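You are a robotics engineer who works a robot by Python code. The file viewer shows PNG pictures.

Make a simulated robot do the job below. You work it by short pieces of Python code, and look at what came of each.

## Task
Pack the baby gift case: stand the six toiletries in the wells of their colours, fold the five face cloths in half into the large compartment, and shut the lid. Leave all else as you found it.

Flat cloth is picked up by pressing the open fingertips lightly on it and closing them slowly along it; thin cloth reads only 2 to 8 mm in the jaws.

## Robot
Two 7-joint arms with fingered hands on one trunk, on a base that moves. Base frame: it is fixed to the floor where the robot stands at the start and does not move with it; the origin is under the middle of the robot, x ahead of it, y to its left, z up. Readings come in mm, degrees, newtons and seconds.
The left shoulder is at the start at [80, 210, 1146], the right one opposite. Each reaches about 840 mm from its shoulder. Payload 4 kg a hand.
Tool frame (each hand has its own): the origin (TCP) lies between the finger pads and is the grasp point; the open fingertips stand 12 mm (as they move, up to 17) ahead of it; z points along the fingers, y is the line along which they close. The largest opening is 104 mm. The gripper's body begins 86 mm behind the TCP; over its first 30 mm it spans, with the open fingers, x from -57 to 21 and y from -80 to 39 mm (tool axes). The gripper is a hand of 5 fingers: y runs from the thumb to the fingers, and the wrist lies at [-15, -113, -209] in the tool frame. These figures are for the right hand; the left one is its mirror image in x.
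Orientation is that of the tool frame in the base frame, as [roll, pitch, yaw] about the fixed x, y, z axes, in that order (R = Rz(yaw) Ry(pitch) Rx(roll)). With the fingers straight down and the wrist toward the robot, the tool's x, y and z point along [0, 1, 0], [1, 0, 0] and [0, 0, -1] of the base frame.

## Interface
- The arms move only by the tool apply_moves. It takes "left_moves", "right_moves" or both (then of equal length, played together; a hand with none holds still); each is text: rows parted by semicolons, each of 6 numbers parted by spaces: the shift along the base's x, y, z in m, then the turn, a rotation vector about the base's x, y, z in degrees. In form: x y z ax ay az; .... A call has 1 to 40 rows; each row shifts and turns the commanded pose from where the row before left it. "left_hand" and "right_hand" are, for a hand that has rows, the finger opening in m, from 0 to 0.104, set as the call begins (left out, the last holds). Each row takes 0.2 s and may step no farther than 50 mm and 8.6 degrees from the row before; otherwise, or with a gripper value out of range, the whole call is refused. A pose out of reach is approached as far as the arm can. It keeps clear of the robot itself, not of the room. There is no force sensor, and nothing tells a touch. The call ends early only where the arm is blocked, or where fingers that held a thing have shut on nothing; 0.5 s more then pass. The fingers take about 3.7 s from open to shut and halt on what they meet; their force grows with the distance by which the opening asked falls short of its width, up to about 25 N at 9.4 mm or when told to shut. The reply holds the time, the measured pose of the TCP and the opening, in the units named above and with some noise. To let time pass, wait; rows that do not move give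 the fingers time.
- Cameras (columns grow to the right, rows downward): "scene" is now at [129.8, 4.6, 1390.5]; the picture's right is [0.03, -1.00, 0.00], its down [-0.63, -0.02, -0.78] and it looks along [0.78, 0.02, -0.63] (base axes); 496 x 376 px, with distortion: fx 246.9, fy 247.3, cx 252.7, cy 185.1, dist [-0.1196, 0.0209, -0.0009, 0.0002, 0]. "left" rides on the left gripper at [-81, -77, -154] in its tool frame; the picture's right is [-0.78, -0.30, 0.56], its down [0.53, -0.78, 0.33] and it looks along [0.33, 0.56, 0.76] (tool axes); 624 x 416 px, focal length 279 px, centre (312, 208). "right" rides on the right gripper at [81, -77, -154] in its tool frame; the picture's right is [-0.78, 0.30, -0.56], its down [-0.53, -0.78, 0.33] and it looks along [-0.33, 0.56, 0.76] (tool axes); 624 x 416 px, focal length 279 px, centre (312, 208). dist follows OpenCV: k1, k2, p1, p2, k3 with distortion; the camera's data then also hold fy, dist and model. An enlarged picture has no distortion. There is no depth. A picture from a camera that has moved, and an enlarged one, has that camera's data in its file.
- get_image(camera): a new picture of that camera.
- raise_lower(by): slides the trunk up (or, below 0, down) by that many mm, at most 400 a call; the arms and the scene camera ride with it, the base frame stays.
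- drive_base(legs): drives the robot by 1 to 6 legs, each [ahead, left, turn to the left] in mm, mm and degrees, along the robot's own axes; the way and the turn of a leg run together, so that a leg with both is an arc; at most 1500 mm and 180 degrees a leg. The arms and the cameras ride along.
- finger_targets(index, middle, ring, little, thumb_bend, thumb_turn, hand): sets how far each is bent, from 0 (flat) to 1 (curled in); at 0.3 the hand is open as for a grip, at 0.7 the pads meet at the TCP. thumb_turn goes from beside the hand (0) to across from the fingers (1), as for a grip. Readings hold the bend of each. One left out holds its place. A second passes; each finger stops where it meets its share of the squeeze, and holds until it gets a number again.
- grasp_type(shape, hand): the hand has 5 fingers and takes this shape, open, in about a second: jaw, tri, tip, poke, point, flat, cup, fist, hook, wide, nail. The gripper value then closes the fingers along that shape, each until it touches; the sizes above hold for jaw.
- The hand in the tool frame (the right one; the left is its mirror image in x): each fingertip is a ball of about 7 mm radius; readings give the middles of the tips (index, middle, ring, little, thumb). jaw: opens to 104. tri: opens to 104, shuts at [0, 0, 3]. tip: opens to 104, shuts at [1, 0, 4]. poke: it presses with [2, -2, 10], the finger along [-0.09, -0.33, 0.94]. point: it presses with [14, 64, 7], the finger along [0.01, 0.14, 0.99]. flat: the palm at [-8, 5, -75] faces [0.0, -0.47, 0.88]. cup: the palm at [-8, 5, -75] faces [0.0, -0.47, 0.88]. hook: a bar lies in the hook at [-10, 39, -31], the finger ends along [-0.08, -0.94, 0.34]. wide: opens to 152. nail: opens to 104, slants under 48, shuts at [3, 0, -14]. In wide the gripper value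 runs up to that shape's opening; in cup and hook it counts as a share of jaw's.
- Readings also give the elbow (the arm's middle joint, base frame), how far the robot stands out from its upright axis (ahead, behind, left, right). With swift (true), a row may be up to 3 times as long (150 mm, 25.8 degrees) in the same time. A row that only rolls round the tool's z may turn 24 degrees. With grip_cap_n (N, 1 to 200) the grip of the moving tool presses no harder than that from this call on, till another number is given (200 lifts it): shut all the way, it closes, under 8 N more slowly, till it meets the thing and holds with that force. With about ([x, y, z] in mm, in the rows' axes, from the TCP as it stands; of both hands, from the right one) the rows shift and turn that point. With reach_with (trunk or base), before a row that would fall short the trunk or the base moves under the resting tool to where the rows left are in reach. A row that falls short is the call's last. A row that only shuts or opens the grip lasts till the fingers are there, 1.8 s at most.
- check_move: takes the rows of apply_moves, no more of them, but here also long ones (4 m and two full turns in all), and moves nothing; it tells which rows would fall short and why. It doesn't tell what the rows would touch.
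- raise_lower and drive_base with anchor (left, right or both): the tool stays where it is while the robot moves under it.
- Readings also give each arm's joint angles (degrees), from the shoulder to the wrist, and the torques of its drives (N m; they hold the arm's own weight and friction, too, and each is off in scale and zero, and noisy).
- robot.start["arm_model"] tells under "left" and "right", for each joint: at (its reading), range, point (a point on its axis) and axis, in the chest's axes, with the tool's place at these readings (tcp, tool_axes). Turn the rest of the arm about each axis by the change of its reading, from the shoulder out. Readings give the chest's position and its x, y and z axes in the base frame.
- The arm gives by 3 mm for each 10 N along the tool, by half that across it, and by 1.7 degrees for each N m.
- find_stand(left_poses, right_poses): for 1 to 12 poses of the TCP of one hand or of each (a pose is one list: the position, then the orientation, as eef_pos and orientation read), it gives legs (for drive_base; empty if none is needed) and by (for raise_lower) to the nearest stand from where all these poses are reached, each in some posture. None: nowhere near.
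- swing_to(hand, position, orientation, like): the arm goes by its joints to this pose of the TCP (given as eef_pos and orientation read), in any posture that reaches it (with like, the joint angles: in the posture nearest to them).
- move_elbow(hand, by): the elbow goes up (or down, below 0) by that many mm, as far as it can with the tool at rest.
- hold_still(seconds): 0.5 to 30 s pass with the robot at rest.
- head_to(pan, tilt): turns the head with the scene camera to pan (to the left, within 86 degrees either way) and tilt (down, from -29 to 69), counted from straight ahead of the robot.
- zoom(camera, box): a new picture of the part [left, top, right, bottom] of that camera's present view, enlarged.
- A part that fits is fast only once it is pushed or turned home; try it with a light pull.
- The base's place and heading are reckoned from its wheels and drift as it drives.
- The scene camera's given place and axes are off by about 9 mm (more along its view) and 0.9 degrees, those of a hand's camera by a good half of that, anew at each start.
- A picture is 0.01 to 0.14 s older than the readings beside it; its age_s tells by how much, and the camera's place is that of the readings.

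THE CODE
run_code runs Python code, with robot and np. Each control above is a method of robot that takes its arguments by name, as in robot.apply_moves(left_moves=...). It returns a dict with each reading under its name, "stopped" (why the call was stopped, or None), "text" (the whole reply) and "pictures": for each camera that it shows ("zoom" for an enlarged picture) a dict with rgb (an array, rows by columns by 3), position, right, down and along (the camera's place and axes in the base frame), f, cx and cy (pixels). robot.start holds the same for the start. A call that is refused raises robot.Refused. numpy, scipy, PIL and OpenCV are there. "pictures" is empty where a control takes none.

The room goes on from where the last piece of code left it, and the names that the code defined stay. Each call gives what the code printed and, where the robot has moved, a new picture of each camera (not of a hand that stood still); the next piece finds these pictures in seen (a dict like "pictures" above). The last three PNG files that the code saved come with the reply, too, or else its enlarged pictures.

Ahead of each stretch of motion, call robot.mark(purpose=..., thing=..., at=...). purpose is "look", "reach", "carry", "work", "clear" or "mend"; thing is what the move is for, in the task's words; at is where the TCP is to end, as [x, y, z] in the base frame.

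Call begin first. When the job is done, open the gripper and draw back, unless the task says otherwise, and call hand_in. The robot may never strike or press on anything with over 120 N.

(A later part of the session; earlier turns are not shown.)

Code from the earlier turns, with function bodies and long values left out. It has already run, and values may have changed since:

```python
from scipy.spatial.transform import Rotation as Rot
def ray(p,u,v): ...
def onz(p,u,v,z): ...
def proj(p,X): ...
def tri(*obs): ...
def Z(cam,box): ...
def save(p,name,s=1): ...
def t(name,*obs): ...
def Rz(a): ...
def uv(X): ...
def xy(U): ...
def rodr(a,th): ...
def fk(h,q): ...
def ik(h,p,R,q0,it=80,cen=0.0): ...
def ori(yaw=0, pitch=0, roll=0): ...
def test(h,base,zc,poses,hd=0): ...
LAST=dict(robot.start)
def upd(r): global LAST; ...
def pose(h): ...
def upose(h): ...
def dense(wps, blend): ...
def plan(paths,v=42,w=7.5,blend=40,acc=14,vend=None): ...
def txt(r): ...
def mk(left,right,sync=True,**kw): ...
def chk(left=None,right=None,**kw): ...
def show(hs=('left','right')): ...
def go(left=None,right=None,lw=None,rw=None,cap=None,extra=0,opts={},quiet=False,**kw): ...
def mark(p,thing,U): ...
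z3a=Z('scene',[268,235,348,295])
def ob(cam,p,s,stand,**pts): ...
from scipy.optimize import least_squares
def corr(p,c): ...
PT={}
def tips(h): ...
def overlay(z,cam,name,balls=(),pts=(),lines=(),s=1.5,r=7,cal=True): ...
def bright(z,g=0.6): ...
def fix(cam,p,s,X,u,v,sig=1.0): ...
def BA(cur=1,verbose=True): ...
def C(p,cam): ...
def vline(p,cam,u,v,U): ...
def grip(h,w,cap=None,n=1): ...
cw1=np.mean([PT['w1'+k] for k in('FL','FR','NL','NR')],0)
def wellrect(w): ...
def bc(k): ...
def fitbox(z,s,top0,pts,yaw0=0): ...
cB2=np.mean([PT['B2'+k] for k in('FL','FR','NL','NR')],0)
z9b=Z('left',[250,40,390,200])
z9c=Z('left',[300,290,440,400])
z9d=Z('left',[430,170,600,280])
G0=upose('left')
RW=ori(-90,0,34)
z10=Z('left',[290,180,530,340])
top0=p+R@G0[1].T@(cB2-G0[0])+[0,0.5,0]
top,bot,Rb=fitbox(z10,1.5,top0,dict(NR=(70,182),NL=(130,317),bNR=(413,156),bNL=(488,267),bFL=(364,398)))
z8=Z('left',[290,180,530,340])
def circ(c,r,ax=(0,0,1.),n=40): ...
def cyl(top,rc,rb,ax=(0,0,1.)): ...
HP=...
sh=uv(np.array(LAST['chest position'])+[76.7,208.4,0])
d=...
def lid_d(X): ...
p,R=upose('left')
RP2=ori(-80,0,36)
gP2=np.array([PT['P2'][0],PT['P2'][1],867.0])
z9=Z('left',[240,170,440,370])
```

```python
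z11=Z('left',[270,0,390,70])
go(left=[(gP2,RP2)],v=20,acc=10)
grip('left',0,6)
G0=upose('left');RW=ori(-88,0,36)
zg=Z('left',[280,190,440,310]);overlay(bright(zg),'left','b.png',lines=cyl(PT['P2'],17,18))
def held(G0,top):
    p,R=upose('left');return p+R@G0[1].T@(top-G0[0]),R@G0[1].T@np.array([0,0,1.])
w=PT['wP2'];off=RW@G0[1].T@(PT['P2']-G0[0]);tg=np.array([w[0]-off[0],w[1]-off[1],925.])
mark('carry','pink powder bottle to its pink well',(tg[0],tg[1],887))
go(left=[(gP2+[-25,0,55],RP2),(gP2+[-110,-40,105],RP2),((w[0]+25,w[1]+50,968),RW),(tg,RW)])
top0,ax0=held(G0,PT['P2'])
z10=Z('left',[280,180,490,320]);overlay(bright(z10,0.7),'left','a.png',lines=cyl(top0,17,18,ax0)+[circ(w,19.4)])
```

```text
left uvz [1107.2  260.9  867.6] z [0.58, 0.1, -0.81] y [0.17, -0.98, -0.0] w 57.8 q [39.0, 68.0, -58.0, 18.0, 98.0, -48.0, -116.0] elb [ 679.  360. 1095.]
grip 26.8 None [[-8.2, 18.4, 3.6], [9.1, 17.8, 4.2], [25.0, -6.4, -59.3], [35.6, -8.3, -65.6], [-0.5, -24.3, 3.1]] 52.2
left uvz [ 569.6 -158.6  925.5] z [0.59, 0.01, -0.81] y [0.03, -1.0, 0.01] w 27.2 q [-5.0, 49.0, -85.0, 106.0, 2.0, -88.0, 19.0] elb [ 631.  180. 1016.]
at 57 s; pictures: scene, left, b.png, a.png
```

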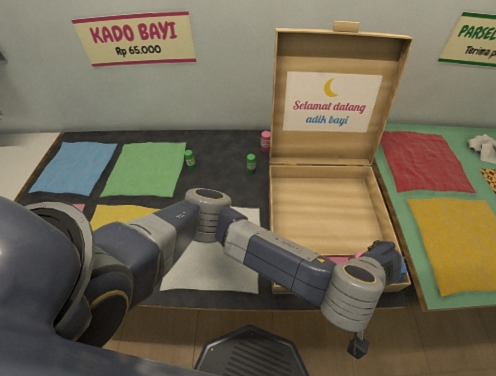

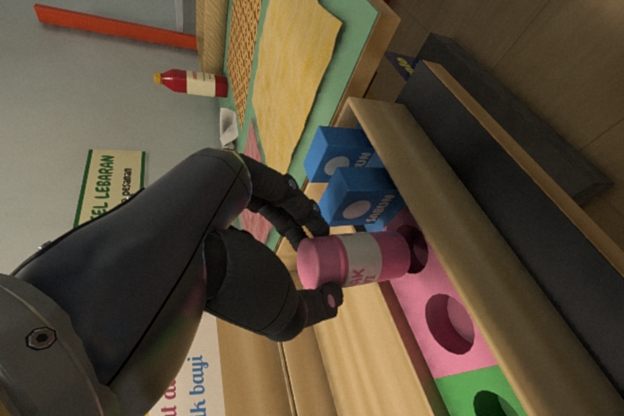

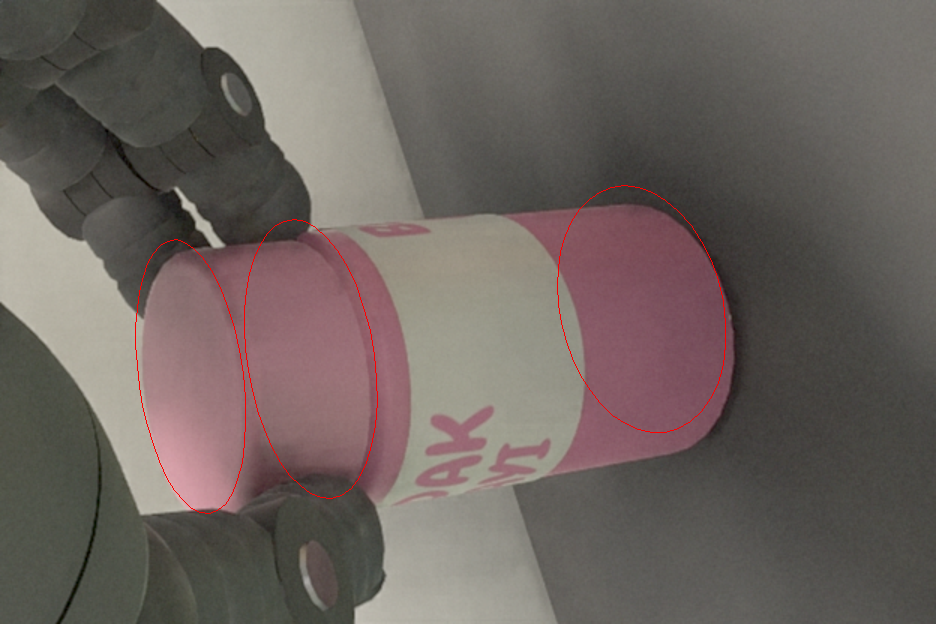

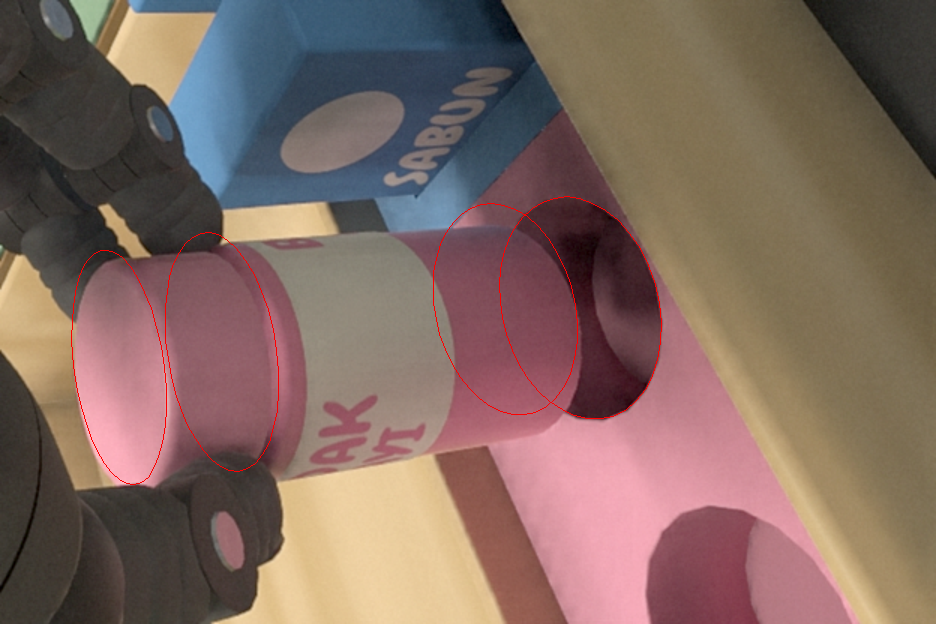

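```python
def sdf_b(X,top,ax,rc,rb):
    d=X-top;h=-(d@ax);r=np.linalg.norm(d+h[...,None]*ax,axis=-1)
    def rcy(R,h0,h1,e):
        a=r-(R-e);b=np.abs(h-(h0+h1)/2)-((h1-h0)/2-e);return np.hypot(np.maximum(a,0),np.maximum(b,0))+np.minimum(np.maximum(a,b),0)-e
    return np.minimum(rcy(rc,0,22,1.5),rcy(rb,17,72.2,2))
def fitcyl(z,s,top0,ax0,rc,rb,pts):
    p=C(z,'left');RS=[ray(p,u/s,v/s) for u,v in pts];o=uv(RS[0][0]);D=np.array([uv(r[1]) for r in RS])
    X=o+D[:,None,:]*np.arange(130,300,0.25)[None,:,None]
    def un(x):
        ax=ax0+[x[3]/57.3,x[4]/57.3,0];return top0+x[:3],ax/np.linalg.norm(ax)
    def f(x):
        t,ax=un(x);return np.r_[sdf_b(X,t,ax,rc,rb).min(1)/0.4,x[:3]/[1.2,2.5,0.8],x[3:]/3]
    o_=least_squares(f,np.zeros(5),diff_step=None,loss='soft_l1',x_scale=1,jac='3-point');t,ax=un(o_.x);b=t-72.2*ax
    print('top',t,'bottom',b,'dx',o_.x,'res',o_.fun[:len(pts)].round(1));return t,b,ax
top,bot,ax=fitcyl(z10,1.5,top0,ax0,17,18,[(320,235),(390,232),(440,230),(490,226),(290,478),(360,466),(435,453),(490,445),(530,437),(540,240),(565,275),(579,320),(581,360),(574,398),(555,425),(95,266),(80,300),(75,340),(80,400),(95,455),(135,257),(200,251)])
overlay(bright(z10,0.7),'left','a.png',lines=cyl(top,17,18,ax)+[circ(w,19.4)]);print(w)
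```

```text
top [ 572.  -156.9  933.4] bottom [ 571.  -154.8  861.2] dx [ 0.3  1.3  0.8  0.9 -2.5] res [ 0.3 -0.6 -1.3 -1.1  0.3 -0.  -0.4 -0.2 -0.8  1.   0.5 -0.  -0.2  0.2 -0.1  0.4  0.2  0.3  0.   0.2 -0.3  0. ]
[ 572.2 -157.8  844.7]
at 57 s; pictures: a.png
```

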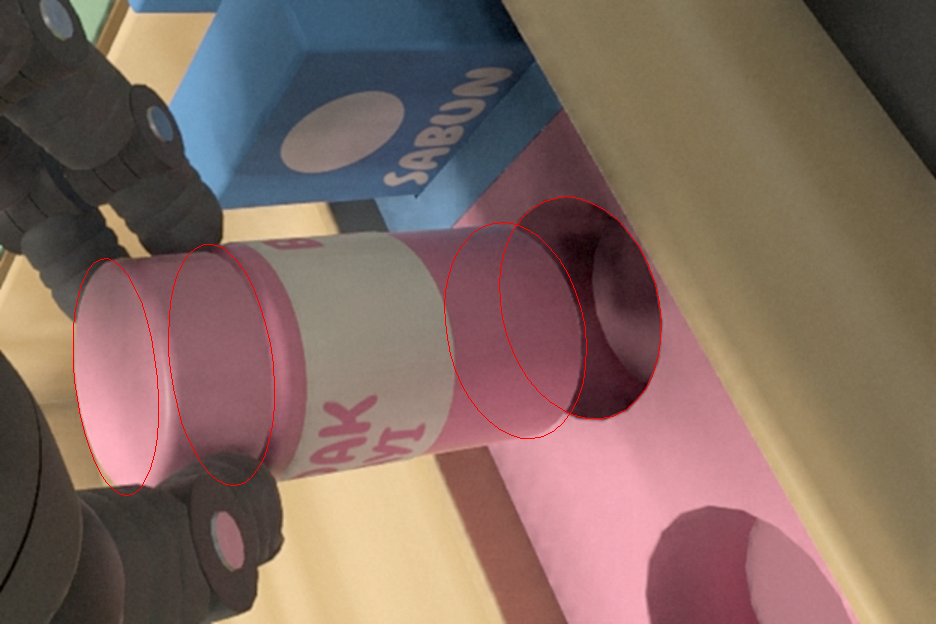

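```python
def seat(top,bot,ax,w,k=1.0):
    p,R=upose('left');rv=np.cross(ax,[0,0,1.])*k;dR=Rot.from_rotvec(rv).as_matrix()
    R2=dR@R;b2=dR@(bot-p)
    at=lambda z:np.array([w[0],w[1],z])-b2
    go(left=[(at(850),R2),(at(822.5),R2)],v=10,acc=6,blend=3)
seat(top,bot,ax,w)
z8=Z('left',[280,180,490,320]);overlay(bright(z8,0.7),'left','a.png',lines=[circ(w,19.4)]+cyl(np.array([w[0],w[1],894.3]),17,18))
```

```text
left uvz [ 569.7 -159.8  887.4] z [0.6, -0.0, -0.8] y [0.03, -1.0, 0.03] w 27.2 q [-2.0, 45.0, -91.0, 103.0, -4.0, -82.0, 23.0] elb [ 625.  196. 1005.]
at 59 s; pictures: scene, left, a.png
```

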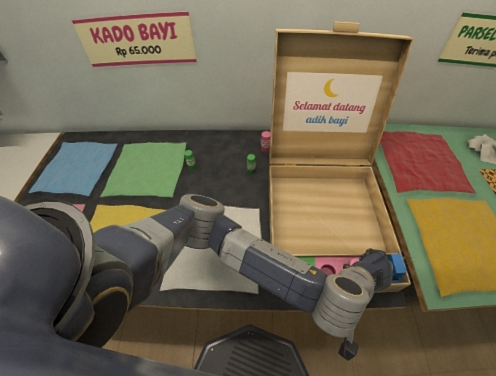

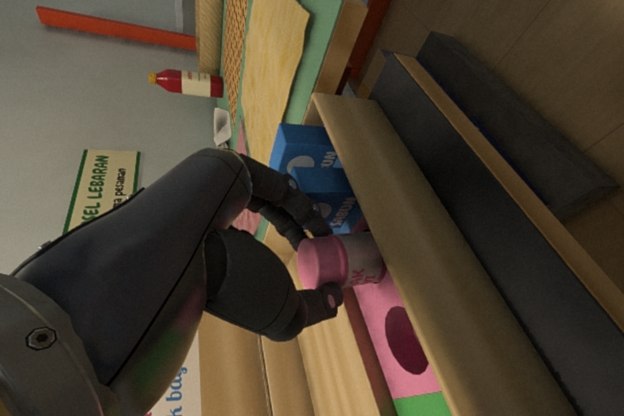

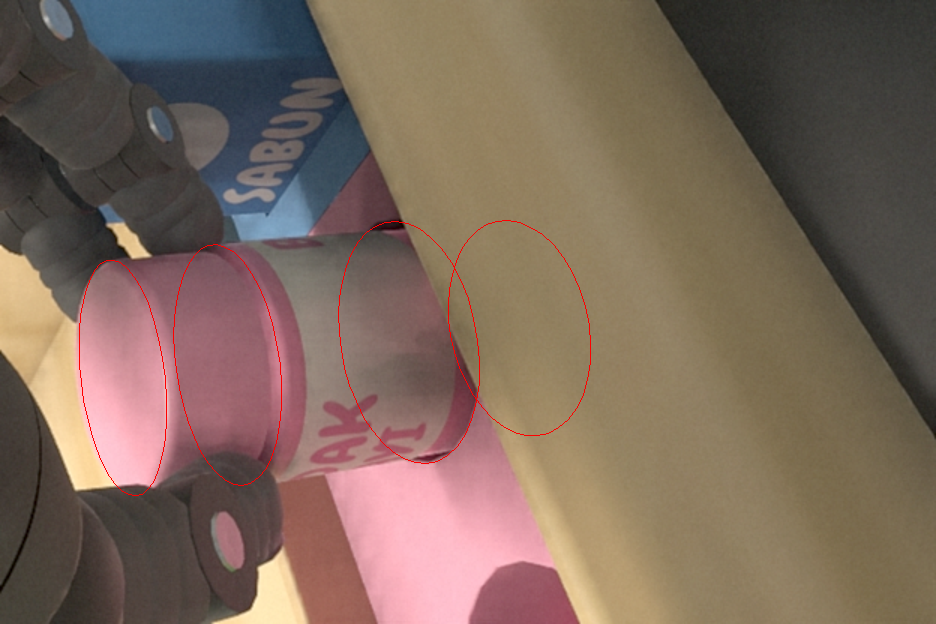

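```python
def lidchk(wps,h='left',blend=40):
    P,Q=dense([upose(h)]+wps,blend);H=HP*([1,1,1] if h=='left' else [-1,1,1])
    d=[lid_d(p+H@R.T).min() for p,R in zip(P[::5],Q[::5].as_matrix())];i=int(np.argmin(d));print('lid clearance',round(d[i]),'at',P[::5][i]);return d[i]
p,R=upose('left')
RP1=ori(-62,10,10);gP1=np.array([PT['P1'][0],PT['P1'][1],867.0]);gP1[:2]-=(RP1@[0,-1.3,3.7])[:2]
wp=[(p+[0,0,65],R),((720,60,970),ori(-75,5,22)),((900,210,950),RP1),((1040,175,925),RP1),(gP1+[0,22,36],RP1)]
if lidchk(wp)>15:
    mark('clear','pink powder bottle in its well',p+[0,0,60])
    grip('left',39)
    mark('reach','pink powder bottle (beside the lid)',gP1)
    go(left=wp[:1],v=30,vend=30,quiet=True)
    go(left=wp[1:],lw=56,acc=25,vend=12)
    z9=Z('left',[240,170,440,370]);overlay(bright(z9),'left','a.png',balls=tips('left')[[0,1,4]],lines=cyl(PT['P1'],17,18))
    z9s=Z('scene',[190,60,320,180]);save(z9s,'b.png',1.5)
```

```text
lid clearance 28 at [1042.8   60.6  903. ]
grip 36.7 None [[-9.4, 24.4, 3.5], [9.3, 24.1, 4.1], [25.5, -7.0, -65.4], [37.3, -5.8, -70.3], [-0.1, -27.4, 3.6]] 59.9
left uvz [1044.1   61.5  903.4] z [0.23, -0.07, -0.97] y [0.44, -0.88, 0.17] w 54.5 q [31.0, 68.0, -64.0, 39.0, 85.0, -47.0, -54.0] elb [ 690.  325. 1095.]
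at 65 s; pictures: scene, left, a.png, b.png
```

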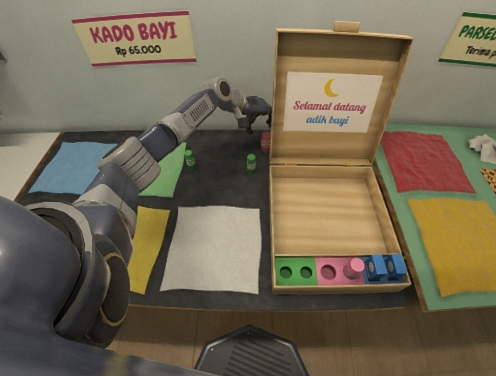

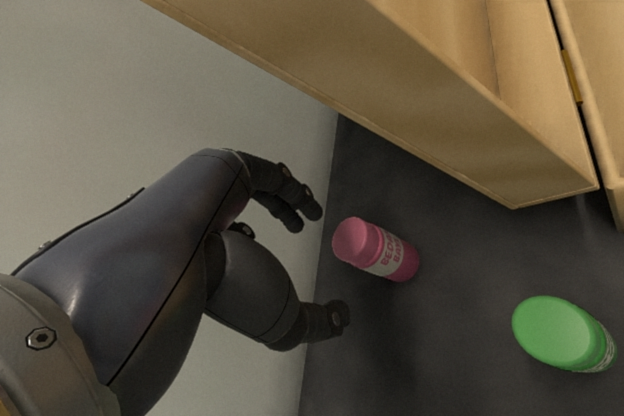

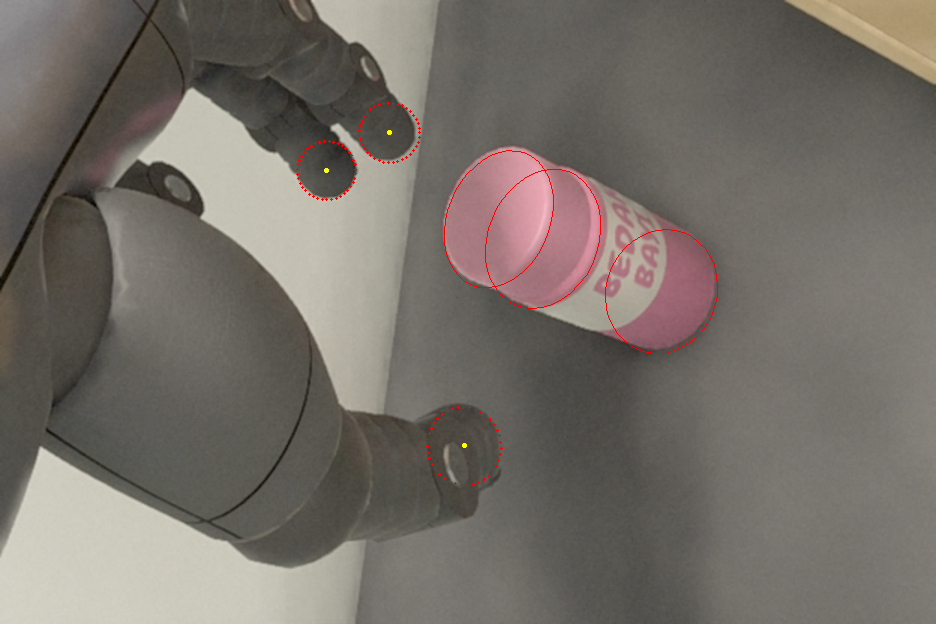

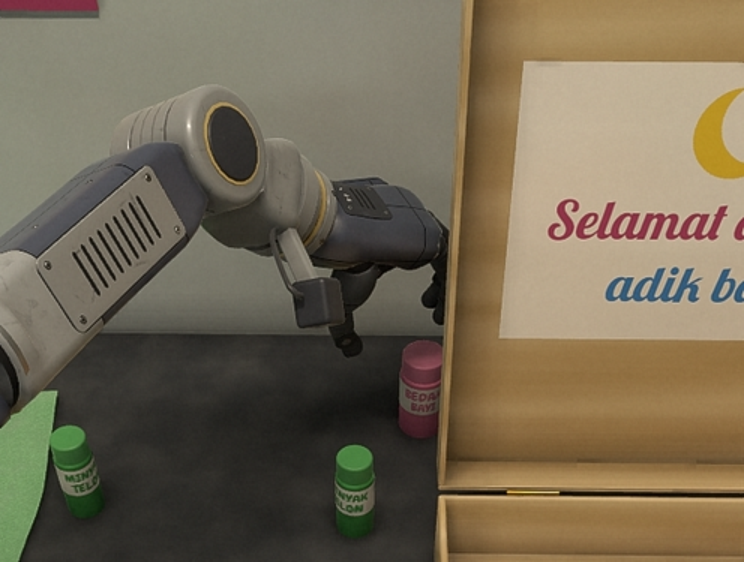

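```python
gP1=gP1+[0,-0.5,-0.5]
go(left=[(gP1+[0,2,20],RP1),(gP1,RP1)],v=18,acc=9,blend=10)
grip('left',0,6)
G0=upose('left');RW=ori(-84,10,10)
w=PT['wP1'];off=RW@G0[1].T@(PT['P1']-G0[0]);tg=np.array([w[0]-off[0],w[1]-off[1],925.])
wp=[(gP1+[0,10,40],RP1),((1035,190,950),RP1),((850,170,968),RP1),((w[0]+30,w[1]+40,968),RW),(tg,RW)]
if lidchk(wp)>15:
    mark('carry','pink powder bottle to its pink well',(tg[0],tg[1],887))
    go(left=wp)
    top0,ax0=held(G0,PT['P1'])
    z10=Z('left',[280,180,490,320]);overlay(bright(z10,0.7),'left','a.png',lines=cyl(top0,17,18,ax0)+[circ(w,19.4)])
```

```text
left uvz [1042.    37.2  866.8] z [0.23, -0.08, -0.97] y [0.44, -0.88, 0.18] w 54.5 q [26.0, 65.0, -62.0, 32.0, 86.0, -43.0, -58.0] elb [ 689.  300. 1082.]
grip 29.1 None [[-8.2, 19.3, 5.1], [7.8, 21.4, 4.1], [24.8, -6.9, -59.1], [35.5, -8.1, -64.9], [-0.4, -22.9, 2.7]] 69.4
lid clearance 18 at [1042.4   44.   890.5]
left uvz [ 571.1 -102.3  924.8] z [0.19, -0.15, -0.97] y [0.07, -0.98, 0.17] w 28.7 q [29.0, 42.0, -91.0, 120.0, 22.0, -69.0, 16.0] elb [617. 307. 992.]
at 75 s; pictures: scene, left, a.png
```

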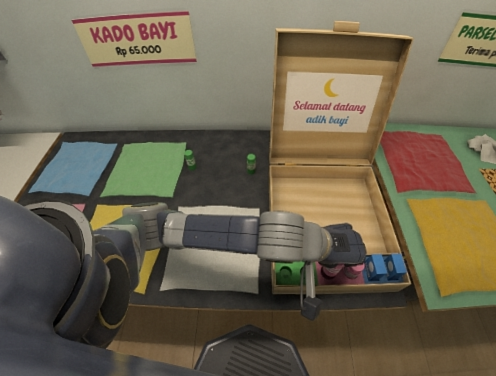

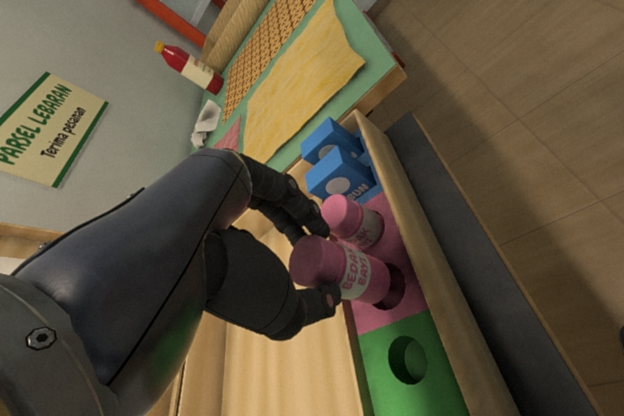

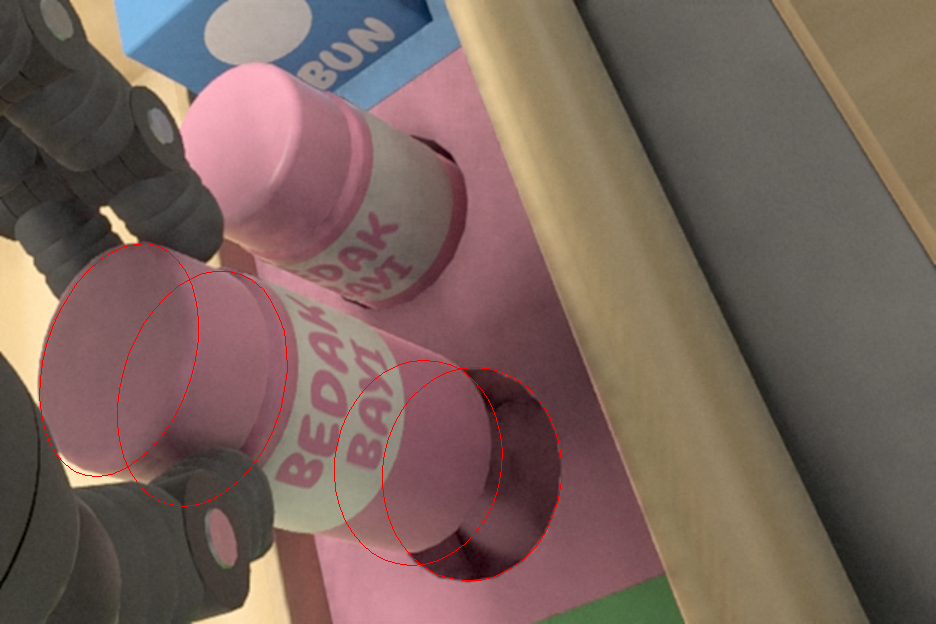

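```python
top,bot,ax=fitcyl(z10,1.5,top0,ax0,17,18,[(270,283),(320,302),(375,327),(430,351),(463,369),(482,397),(491,440),(484,492),(459,529),(420,551),(280,527),(320,534),(385,550),(140,243),(100,256),(60,297),(42,350),(44,425),(70,467),(175,251)])
overlay(bright(z10,0.7),'left','b.png',lines=cyl(top,17,18,ax)+[circ(w,19.4)]);print(w)
```

```text
top [ 573.6 -101.5  933.2] bottom [ 573.5 -101.9  861. ] dx [ 0.5 -0.7  0.7  0.3  1. ] res [ 0.2  0.8 -0.2 -0.8 -0.  -0.1 -0.4  0.5  0.4  0.1  0.2 -0.7 -0.6 -0.4 -0.1  1.   0.1 -0.2  0.7  0.3]
[ 572.7 -100.9  844.7]
at 75 s; pictures: b.png
```

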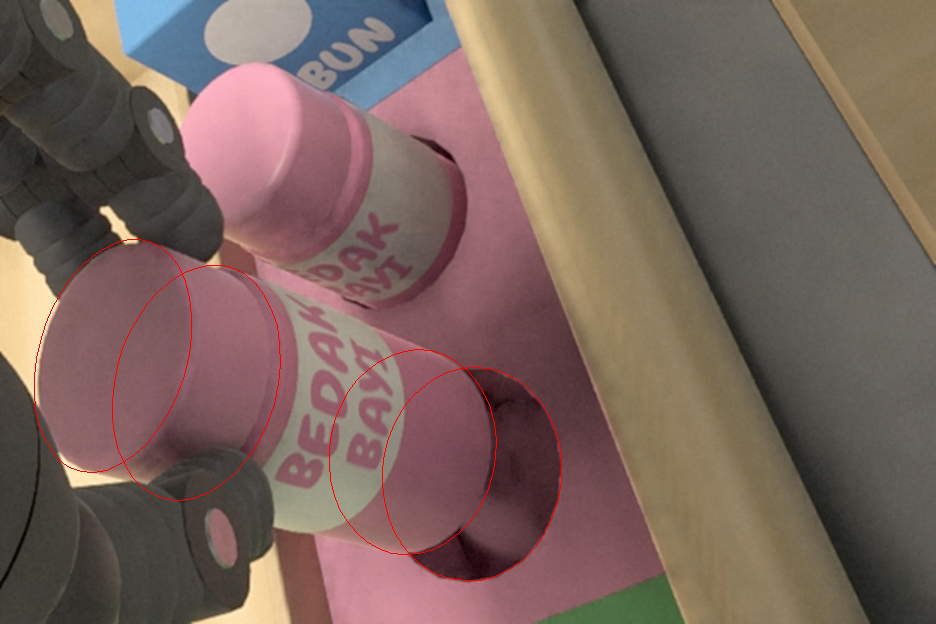

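```python
seat(top,bot,ax,w,0.7)
z8=Z('left',[280,180,490,320]);overlay(bright(z8,0.7),'left','a.png',lines=[circ(w,19.4)]+cyl(np.array([w[0],w[1],894.3]),17,18))
for yaw,pit,rol in[(-10,5,0),(-25,5,0),(-25,8,-5),(-40,8,0),(-60,8,0),(-80,8,5)]:
    R=ori(yaw,pit,rol);g=np.array([933,92,867.]);dd=lid_d(g+HP@R.T)
    print(yaw,pit,rol,'lid',dd.min().round(),dd.argmin())
```

```text
left uvz [ 570.2 -101.5  886.9] z [0.19, -0.15, -0.97] y [0.07, -0.98, 0.17] w 26.8 q [35.0, 38.0, -99.0, 116.0, 18.0, -62.0, 14.0] elb [599. 322. 981.]
-10 5 0 lid 28.0 11
-25 5 0 lid 23.0 11
-25 8 -5 lid 29.0 3
-40 8 0 lid 13.0 3
-60 8 0 lid 5.0 3
-80 8 5 lid 4.0 3
at 76 s; pictures: scene, left, a.png
```

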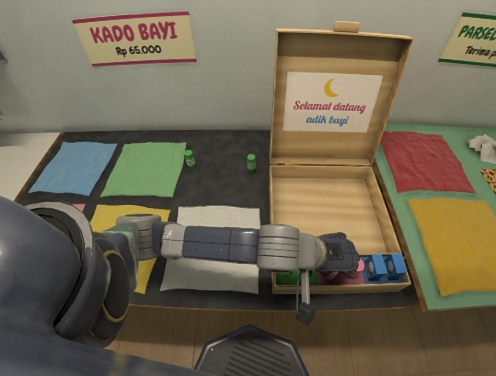

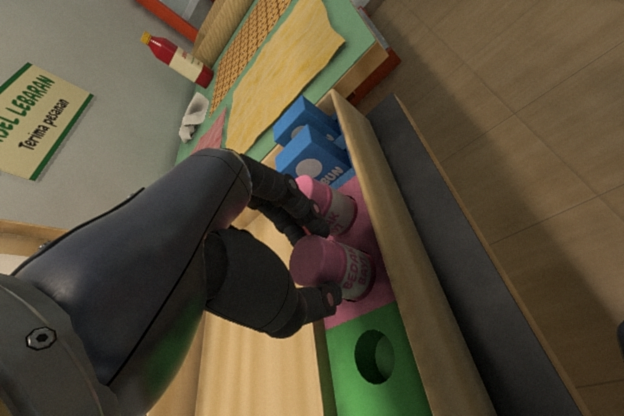

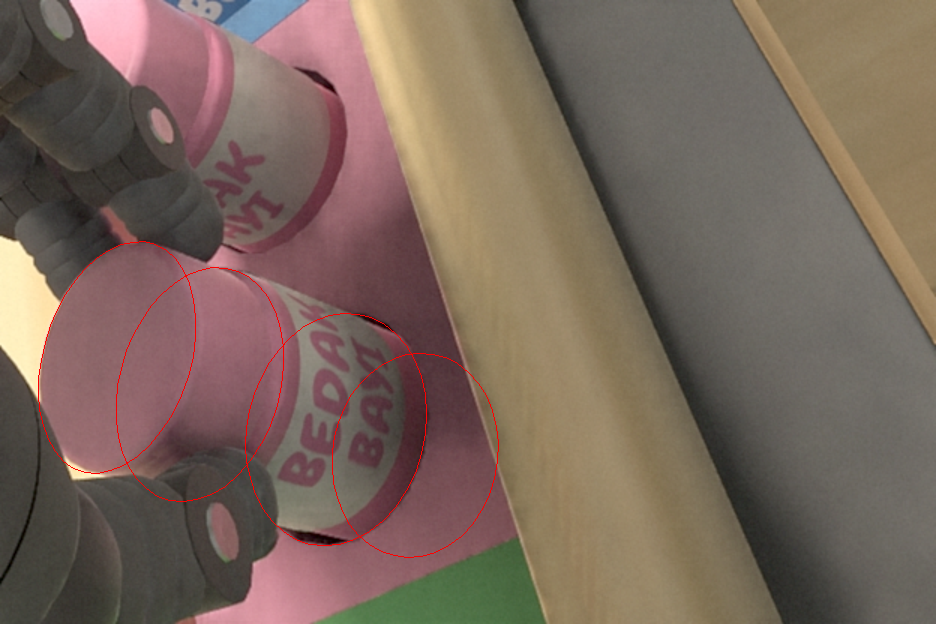

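```python
p,R=upose('left')
RG=ori(-22,6,-2);gG=np.array([PT['G1'][0],PT['G1'][1],866.5]);gG[:2]-=(RG@[0,-1.5,3.7])[:2]
wp=[(p+[0,0,55],R),((760,90,950),ori(-40,6,2)),(gG+[-8,10,55],RG),(gG+[0,0,18],RG)]
chk(left=wp)
if lidchk(wp)>15:
    mark('clear','pink powder bottle in its well',p+[0,0,55])
    grip('left',39)
    mark('reach','green oil bottle (by the hinge)',gG)
    go(left=wp[:1],v=30,vend=30,quiet=True)
    go(left=wp[1:],lw=48,acc=25,vend=12)
    z9=Z('left',[240,170,440,370]);overlay(bright(z9),'left','a.png',balls=tips('left')[[0,1,4]],lines=cyl(PT['G1'],13,14))
```

```text
15 rows: every row is in reach
left fingertips at the last pose, as now bent (base frame): [[852.0, 421.0, 882.0], [854.0, 439.0, 883.0], [824.0, 458.0, 947.0], [822.0, 469.0, 952.0], [811.0, 431.0, 878.0]]
lid clearance 27 at [884.6  98.7 928.6]
grip 38.2 None [[-9.2, 26.9, 4.0], [8.8, 27.0, 4.3], [24.6, -6.0, -56.1], [35.9, -7.2, -63.8], [0.2, -28.3, 2.9]] 77.7
left uvz [934.4  91.5 883.7] z [0.08, -0.07, -0.99] y [0.92, -0.38, 0.1] w 45.4 q [47.0, 49.0, -68.0, 82.0, 30.0, -60.0, 24.0] elb [ 614.  374. 1013.]
at 82 s; pictures: scene, left, a.png
```

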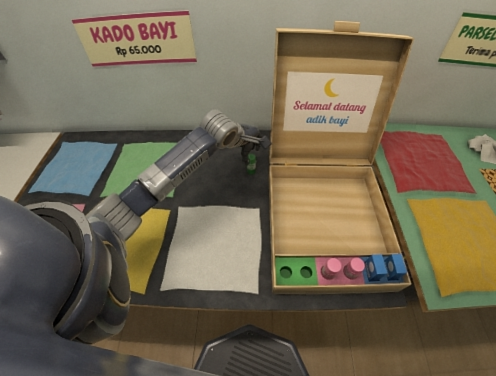

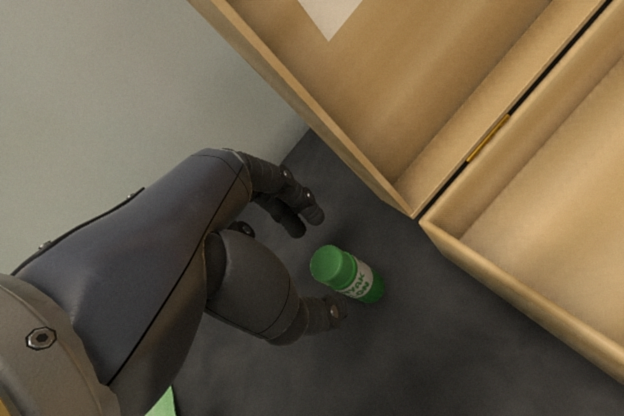

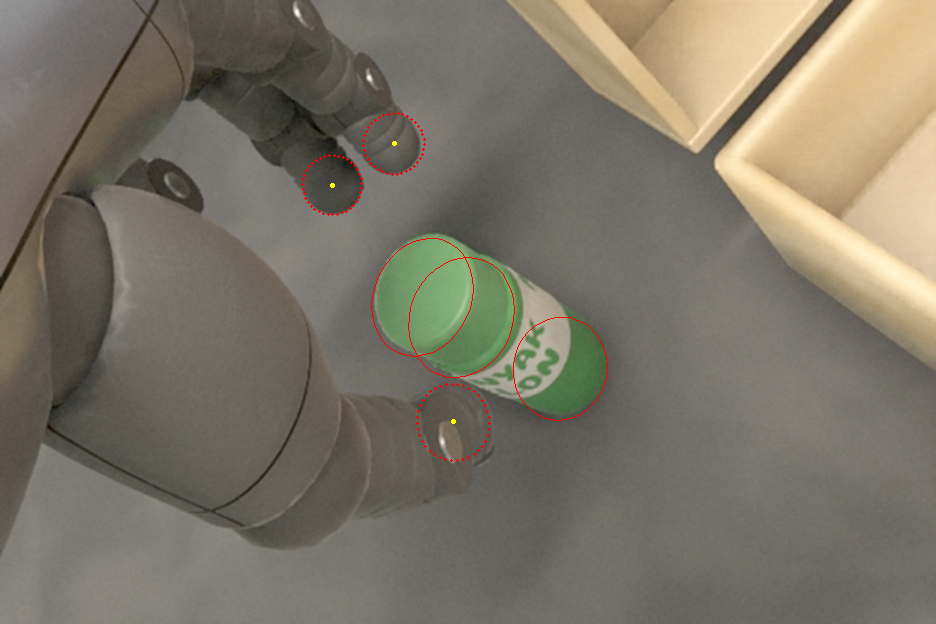

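```python
PT['G1']=PT['G1']+[0.3,-0.7,0];gG=gG+[0.3,-0.7,0]
go(left=[(gG,RG)],v=12,acc=9)
grip('left',0,6)
G0=upose('left');RW=ori(-80,6,-2)
w=PT['wG2'];off=RW@G0[1].T@(PT['G1']-G0[0]);tg=np.array([w[0]-off[0],w[1]-off[1],925.])
wp=[(gG+[-15,15,75],RG),((780,80,962),ori(-35,6,-2)),((w[0]+25,w[1]+30,965),RW),(tg,RW)]
chk(left=wp)
if lidchk(wp)>15:
    mark('carry','green oil bottle to its green well',(tg[0],tg[1],887))
    go(left=wp)
    top0,ax0=held(G0,PT['G1'])
    z10=Z('left',[270,205,450,325]);overlay(bright(z10,0.7),'left','a.png',lines=cyl(top0,13,14,ax0)+[circ(w,15.3)])
```

```text
left uvz [933.5  90.  866.7] z [0.09, -0.07, -0.99] y [0.92, -0.37, 0.11] w 45.4 q [47.0, 46.0, -69.0, 80.0, 28.0, -58.0, 25.0] elb [ 606.  371. 1005.]
grip 20.7 None [[-7.4, 17.3, 3.9], [9.7, 17.9, 3.6], [24.5, -7.5, -59.5], [37.1, -8.2, -65.5], [-0.2, -17.8, 2.9]] 85.1
15 rows: every row is in reach
left fingertips at the last pose, as now bent (base frame): [[552.0, 150.0, 923.0], [567.0, 158.0, 923.0], [566.0, 194.0, 983.0], [575.0, 202.0, 989.0], [540.0, 184.0, 920.0]]
lid clearance 26 at [933.7  90.1 866.8]
left uvz [572.7 -47.2 925.7] z [-0.01, -0.11, -0.99] y [0.18, -0.98, 0.1] w 21.9 q [45.0, 39.0, -92.0, 125.0, 37.0, -73.0, 12.0] elb [588. 356. 983.]
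at 89 s; pictures: scene, left, a.png
```

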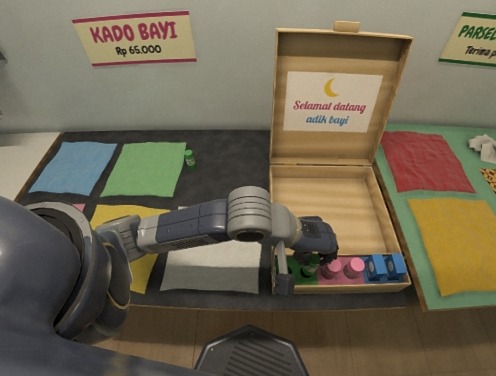

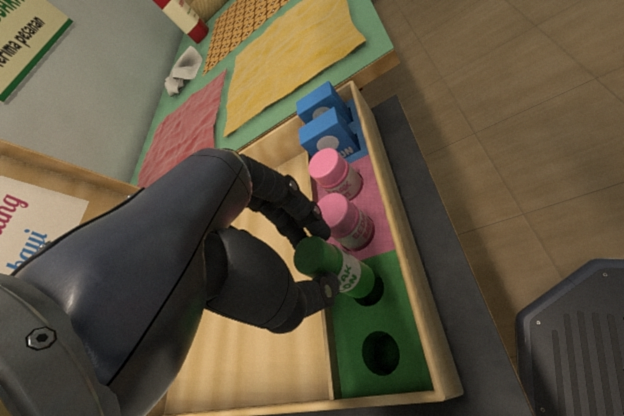

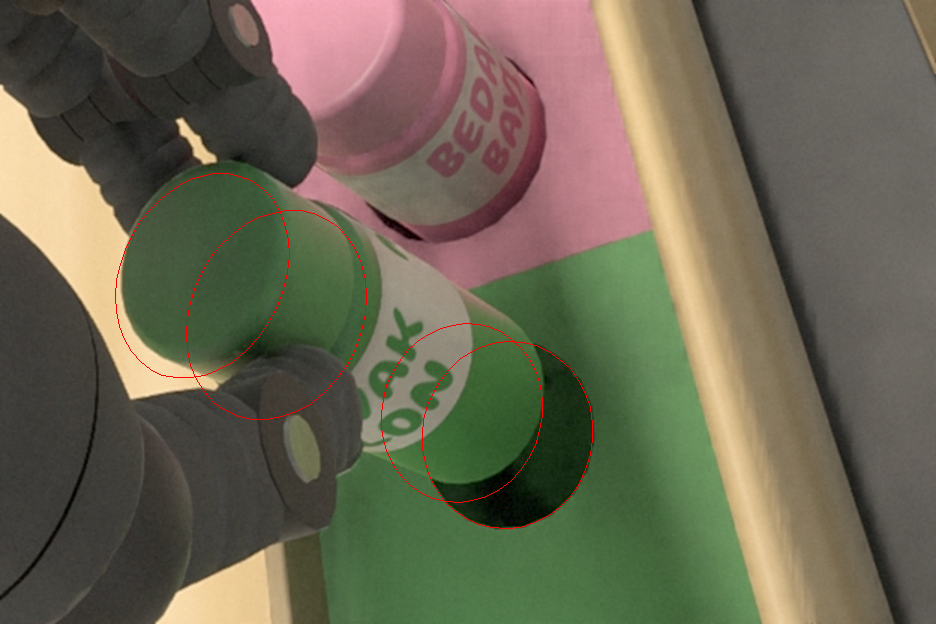

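```python
top,bot,ax=fitcyl(z10,1.5,top0,ax0,13,14,[(335,207),(375,232),(420,259),(465,289),(505,315),(533,345),(544,390),(532,437),(505,468),(465,484),(435,481),(400,466),(368,453),(225,160),(185,172),(145,207),(124,255),(125,305),(145,342),(180,365),(265,171)])
overlay(bright(z10,0.7),'left','b.png',lines=cyl(top,13,14,ax)+[circ(w,15.3)]);print(w)
zs=Z('scene',[280,240,340,290]);overlay(bright(zs,0.7),'scene','a.png',lines=cyl(top,13,14,ax)+[circ(w,15.3)])
```

```text
top [573.1 -48.6 933.6] bottom [572.1 -47.9 861.4] dx [-0.4 -2.2  0.2  0.9 -0.1] res [-0.   0.1  0.6  0.2  0.1 -0.  -0.1 -0.  -0.   0.1  0.2  0.   0.2 -0.1 -0.2  0.3  0.3 -0.1 -0.3  0.3  0.1]
[573.5 -46.  844.7]
at 89 s; pictures: b.png, a.png
```

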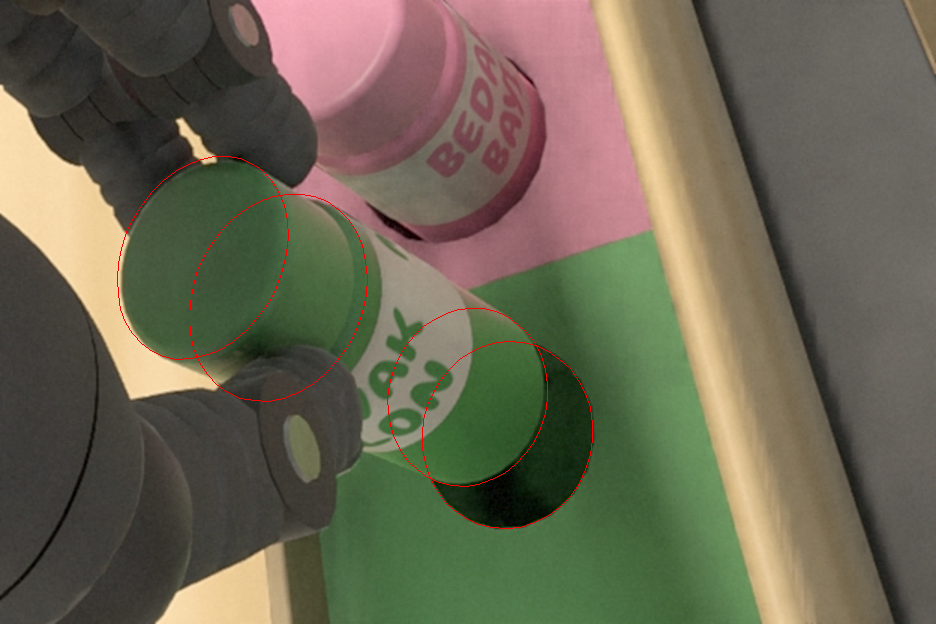

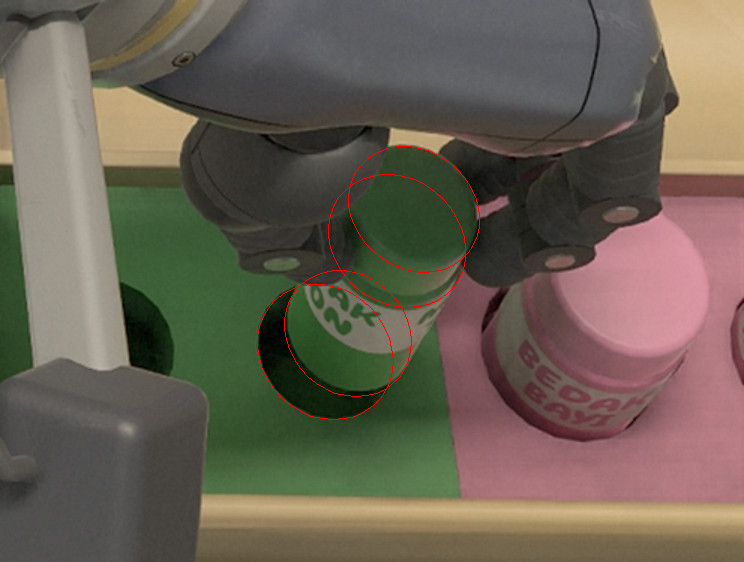

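```python
seat(top,bot,ax,w,0.7)
z8=Z('scene',[280,240,340,290]);overlay(bright(z8,0.7),'scene','b.png',lines=[circ(w,15.3)]+cyl(np.array([w[0],w[1],894.3]),13,14))
p,R=upose('left');print(LAST['left_fingertips'])
RG=ori(-50,6,5);gG=np.array([PT['G2'][0],PT['G2'][1],866.5]);gG[:2]-=(RG@[0,0,3.7])[:2]
wp=[(p+[0,0,55],R),(gG+[-60,-35,70],RG),(gG+[0,0,45],RG),(gG+[0,0,18],RG)]
chk(left=wp)
```

```text
left uvz [573.6 -44.9 886.7] z [-0.01, -0.11, -0.99] y [0.18, -0.98, 0.11] w 21.9 q [54.0, 36.0, -103.0, 121.0, 32.0, -65.0, 8.0] elb [563. 374. 975.]
[[-9.3, 16.5, 3.2], [8.1, 18.2, 4.1], [25.3, -3.3, -64.2], [36.7, -7.1, -70.1], [-0.2, -17.8, 2.9]]
16 rows: every row is in reach
left fingertips at the last pose, as now bent (base frame): [[785.0, 614.0, 882.0], [794.0, 628.0, 882.0], [774.0, 652.0, 950.0], [777.0, 663.0, 956.0], [759.0, 639.0, 879.0]]
at 90 s; pictures: scene, left, b.png
```

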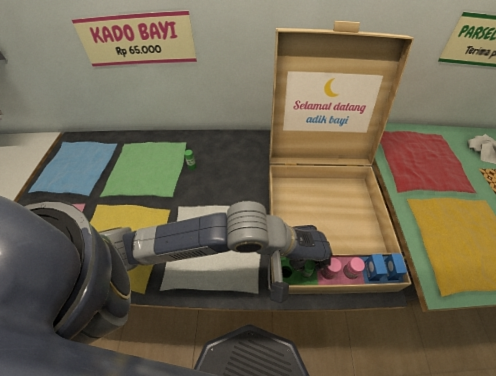

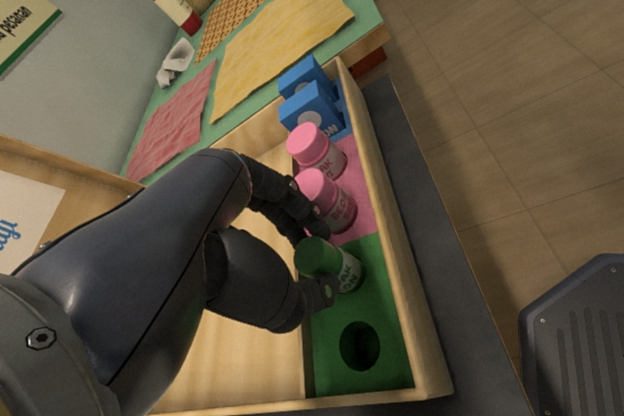

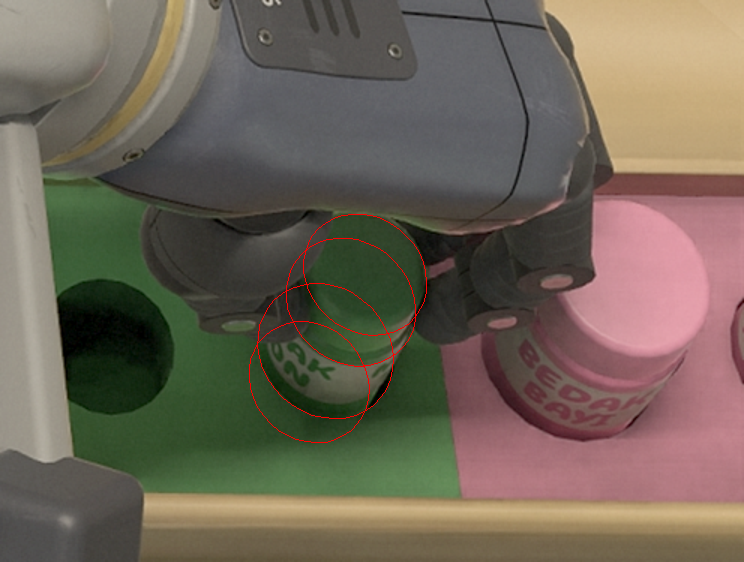

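```python
mark('clear','green oil bottle in its well',p+[0,0,55])
grip('left',32)
gG=gG+[-0.3,-0.3,0]
mark('reach','green oil bottle (by the green cloth)',gG)
go(left=wp[:1],v=30,vend=30,quiet=True)
go(left=[(gG+[-60,-35,70],RG),(gG+[0,0,45],RG),(gG,RG)],lw=48,acc=25,vend=7)
z9=Z('left',[240,170,440,370]);overlay(bright(z9),'left','b.png',balls=tips('left')[[0,1,4]],lines=cyl(PT['G2'],13,14))
grip('left',0,6)
G0=upose('left');RW=ori(-80,6,5)
w=PT['wG1'];off=RW@G0[1].T@(PT['G2']-G0[0]);tg=np.array([w[0]-off[0],w[1]-off[1],925.])
wp=[(gG+[-10,-10,70],RG),((w[0]+35,w[1]+50,962),RW),(tg,RW)]
chk(left=wp)
if 15<LAST['left_width']<27:
    mark('carry','green oil bottle to its green well',(tg[0],tg[1],887))
    go(left=wp)
    top0,ax0=held(G0,PT['G2'])
    z10=Z('left',[270,205,450,325]);overlay(bright(z10,0.7),'left','a.png',lines=cyl(top0,13,14,ax0)+[circ(w,15.3)])
    zs=Z('scene',[262,240,322,290]);overlay(bright(zs,0.7),'scene','c.png',lines=cyl(top0,13,14,ax0)+[circ(w,15.3)])
```

```text
grip 32.5 None [[-9.2, 22.4, 3.6], [8.4, 22.8, 4.5], [25.2, -7.1, -58.8], [36.1, -8.2, -65.4], [0.7, -23.7, 3.4]] 91.3
left uvz [951.1 297.6 867.2] z [0.14, -0.03, -0.99] y [0.63, -0.77, 0.11] w 46.9 q [71.0, 56.0, -69.0, 65.0, 79.0, -58.0, -52.0] elb [ 567.  459. 1041.]
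grip 19.6 None [[-9.1, 13.8, 4.1], [8.8, 15.0, 3.7], [25.0, -7.3, -59.6], [35.9, -8.3, -65.4], [-0.1, -20.5, 3.0]] 99.8
15 rows: every row is in reach
left fingertips at the last pose, as now bent (base frame): [[531.0, 199.0, 921.0], [547.0, 207.0, 923.0], [541.0, 237.0, 986.0], [549.0, 244.0, 992.0], [521.0, 232.0, 920.0]]
left uvz [573.5   3.4 924.7] z [0.1, -0.08, -0.99] y [0.17, -0.98, 0.1] w 18.1 q [65.0, 36.0, -106.0, 134.0, 30.0, -74.0, 4.0] elb [541. 399. 977.]
at 104 s; pictures: scene, left, b.png, a.png, c.png
```

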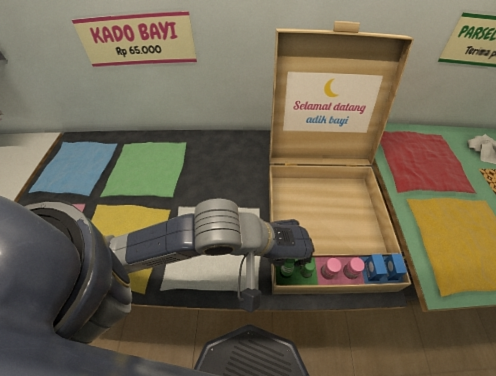

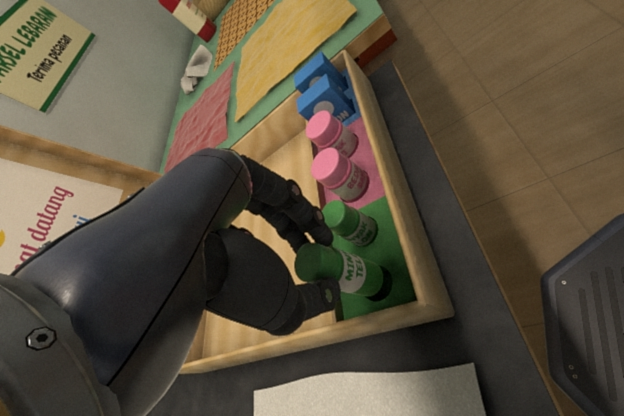

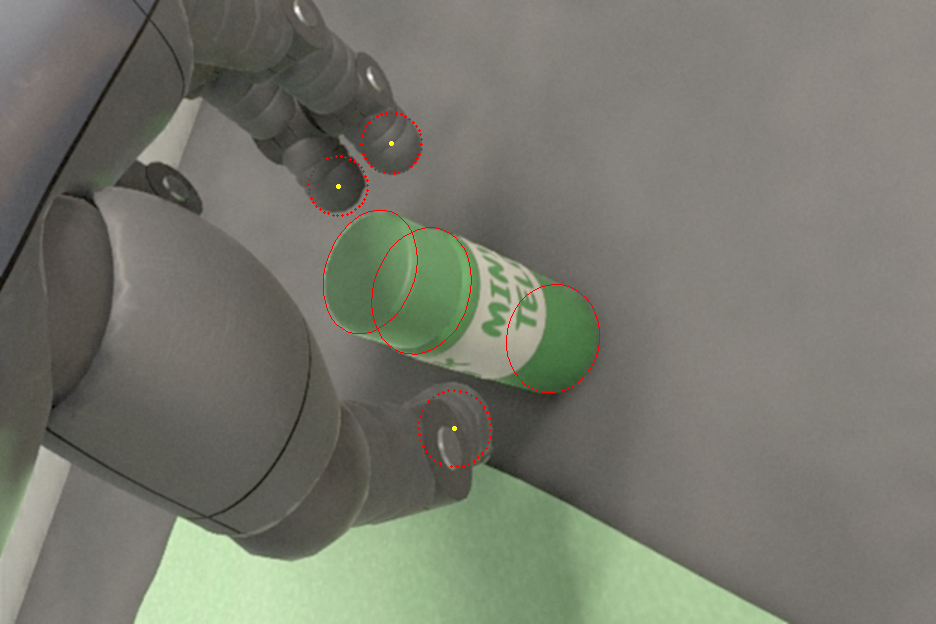

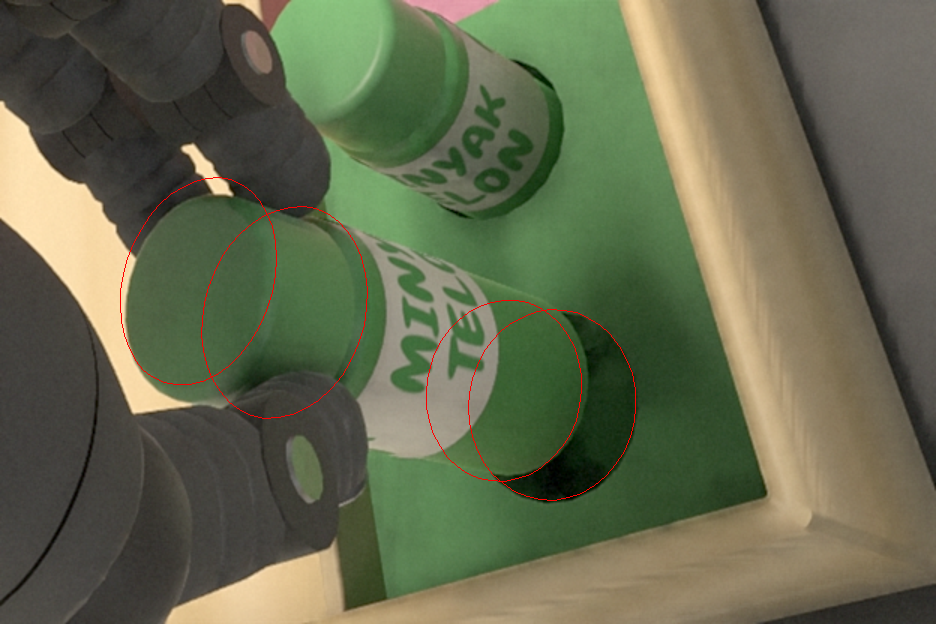

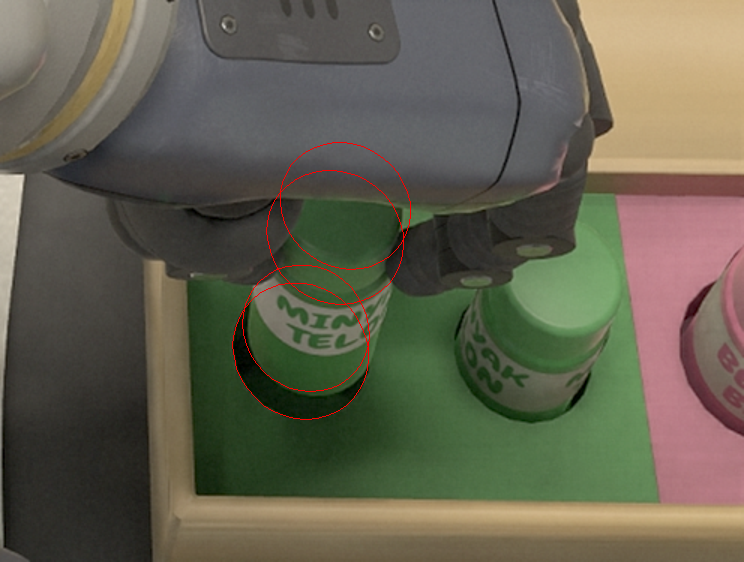

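```python
top,bot,ax=fitcyl(z10,1.5,top0,ax0,13,14,[(355,229),(400,246),(455,266),(510,287),(555,305),(578,332),(588,380),(578,425),(550,462),(510,474),(470,469),(425,458),(380,452),(212,195),(175,206),(143,243),(126,300),(131,355),(155,391),(190,402),(255,204)])
overlay(bright(zs,0.7),'scene','c.png',lines=cyl(top,13,14,ax)+[circ(w,15.3)])
if np.abs(top-bot)[:2].max()<6: seat(top,bot,ax,w,0.9)
z8=Z('scene',[262,240,322,290]);overlay(bright(z8,0.7),'scene','b.png',lines=[circ(w,15.3)]+cyl(np.array([w[0],w[1],894.3]),13,14))
```

```text
top [575.4   5.7 931.7] bottom [572.1   4.1 859.6] dx [0.6 1.7 0.1 2.4 1.5] res [ 0.4  0.1 -0.  -0.5  0.2  0.4 -0.3 -0.3  0.4 -0.2  0.2 -0.5  0.5 -0.7  0.3  0.2 -0.2  0.   0.3 -0.5 -0.3]
left uvz [572.6   1.9 887.7] z [0.15, -0.07, -0.99] y [0.16, -0.98, 0.1] w 18.1 q [70.0, 37.0, -119.0, 130.0, 21.0, -66.0, 6.0] elb [535. 414. 983.]
at 105 s; pictures: scene, left, c.png, b.png
```

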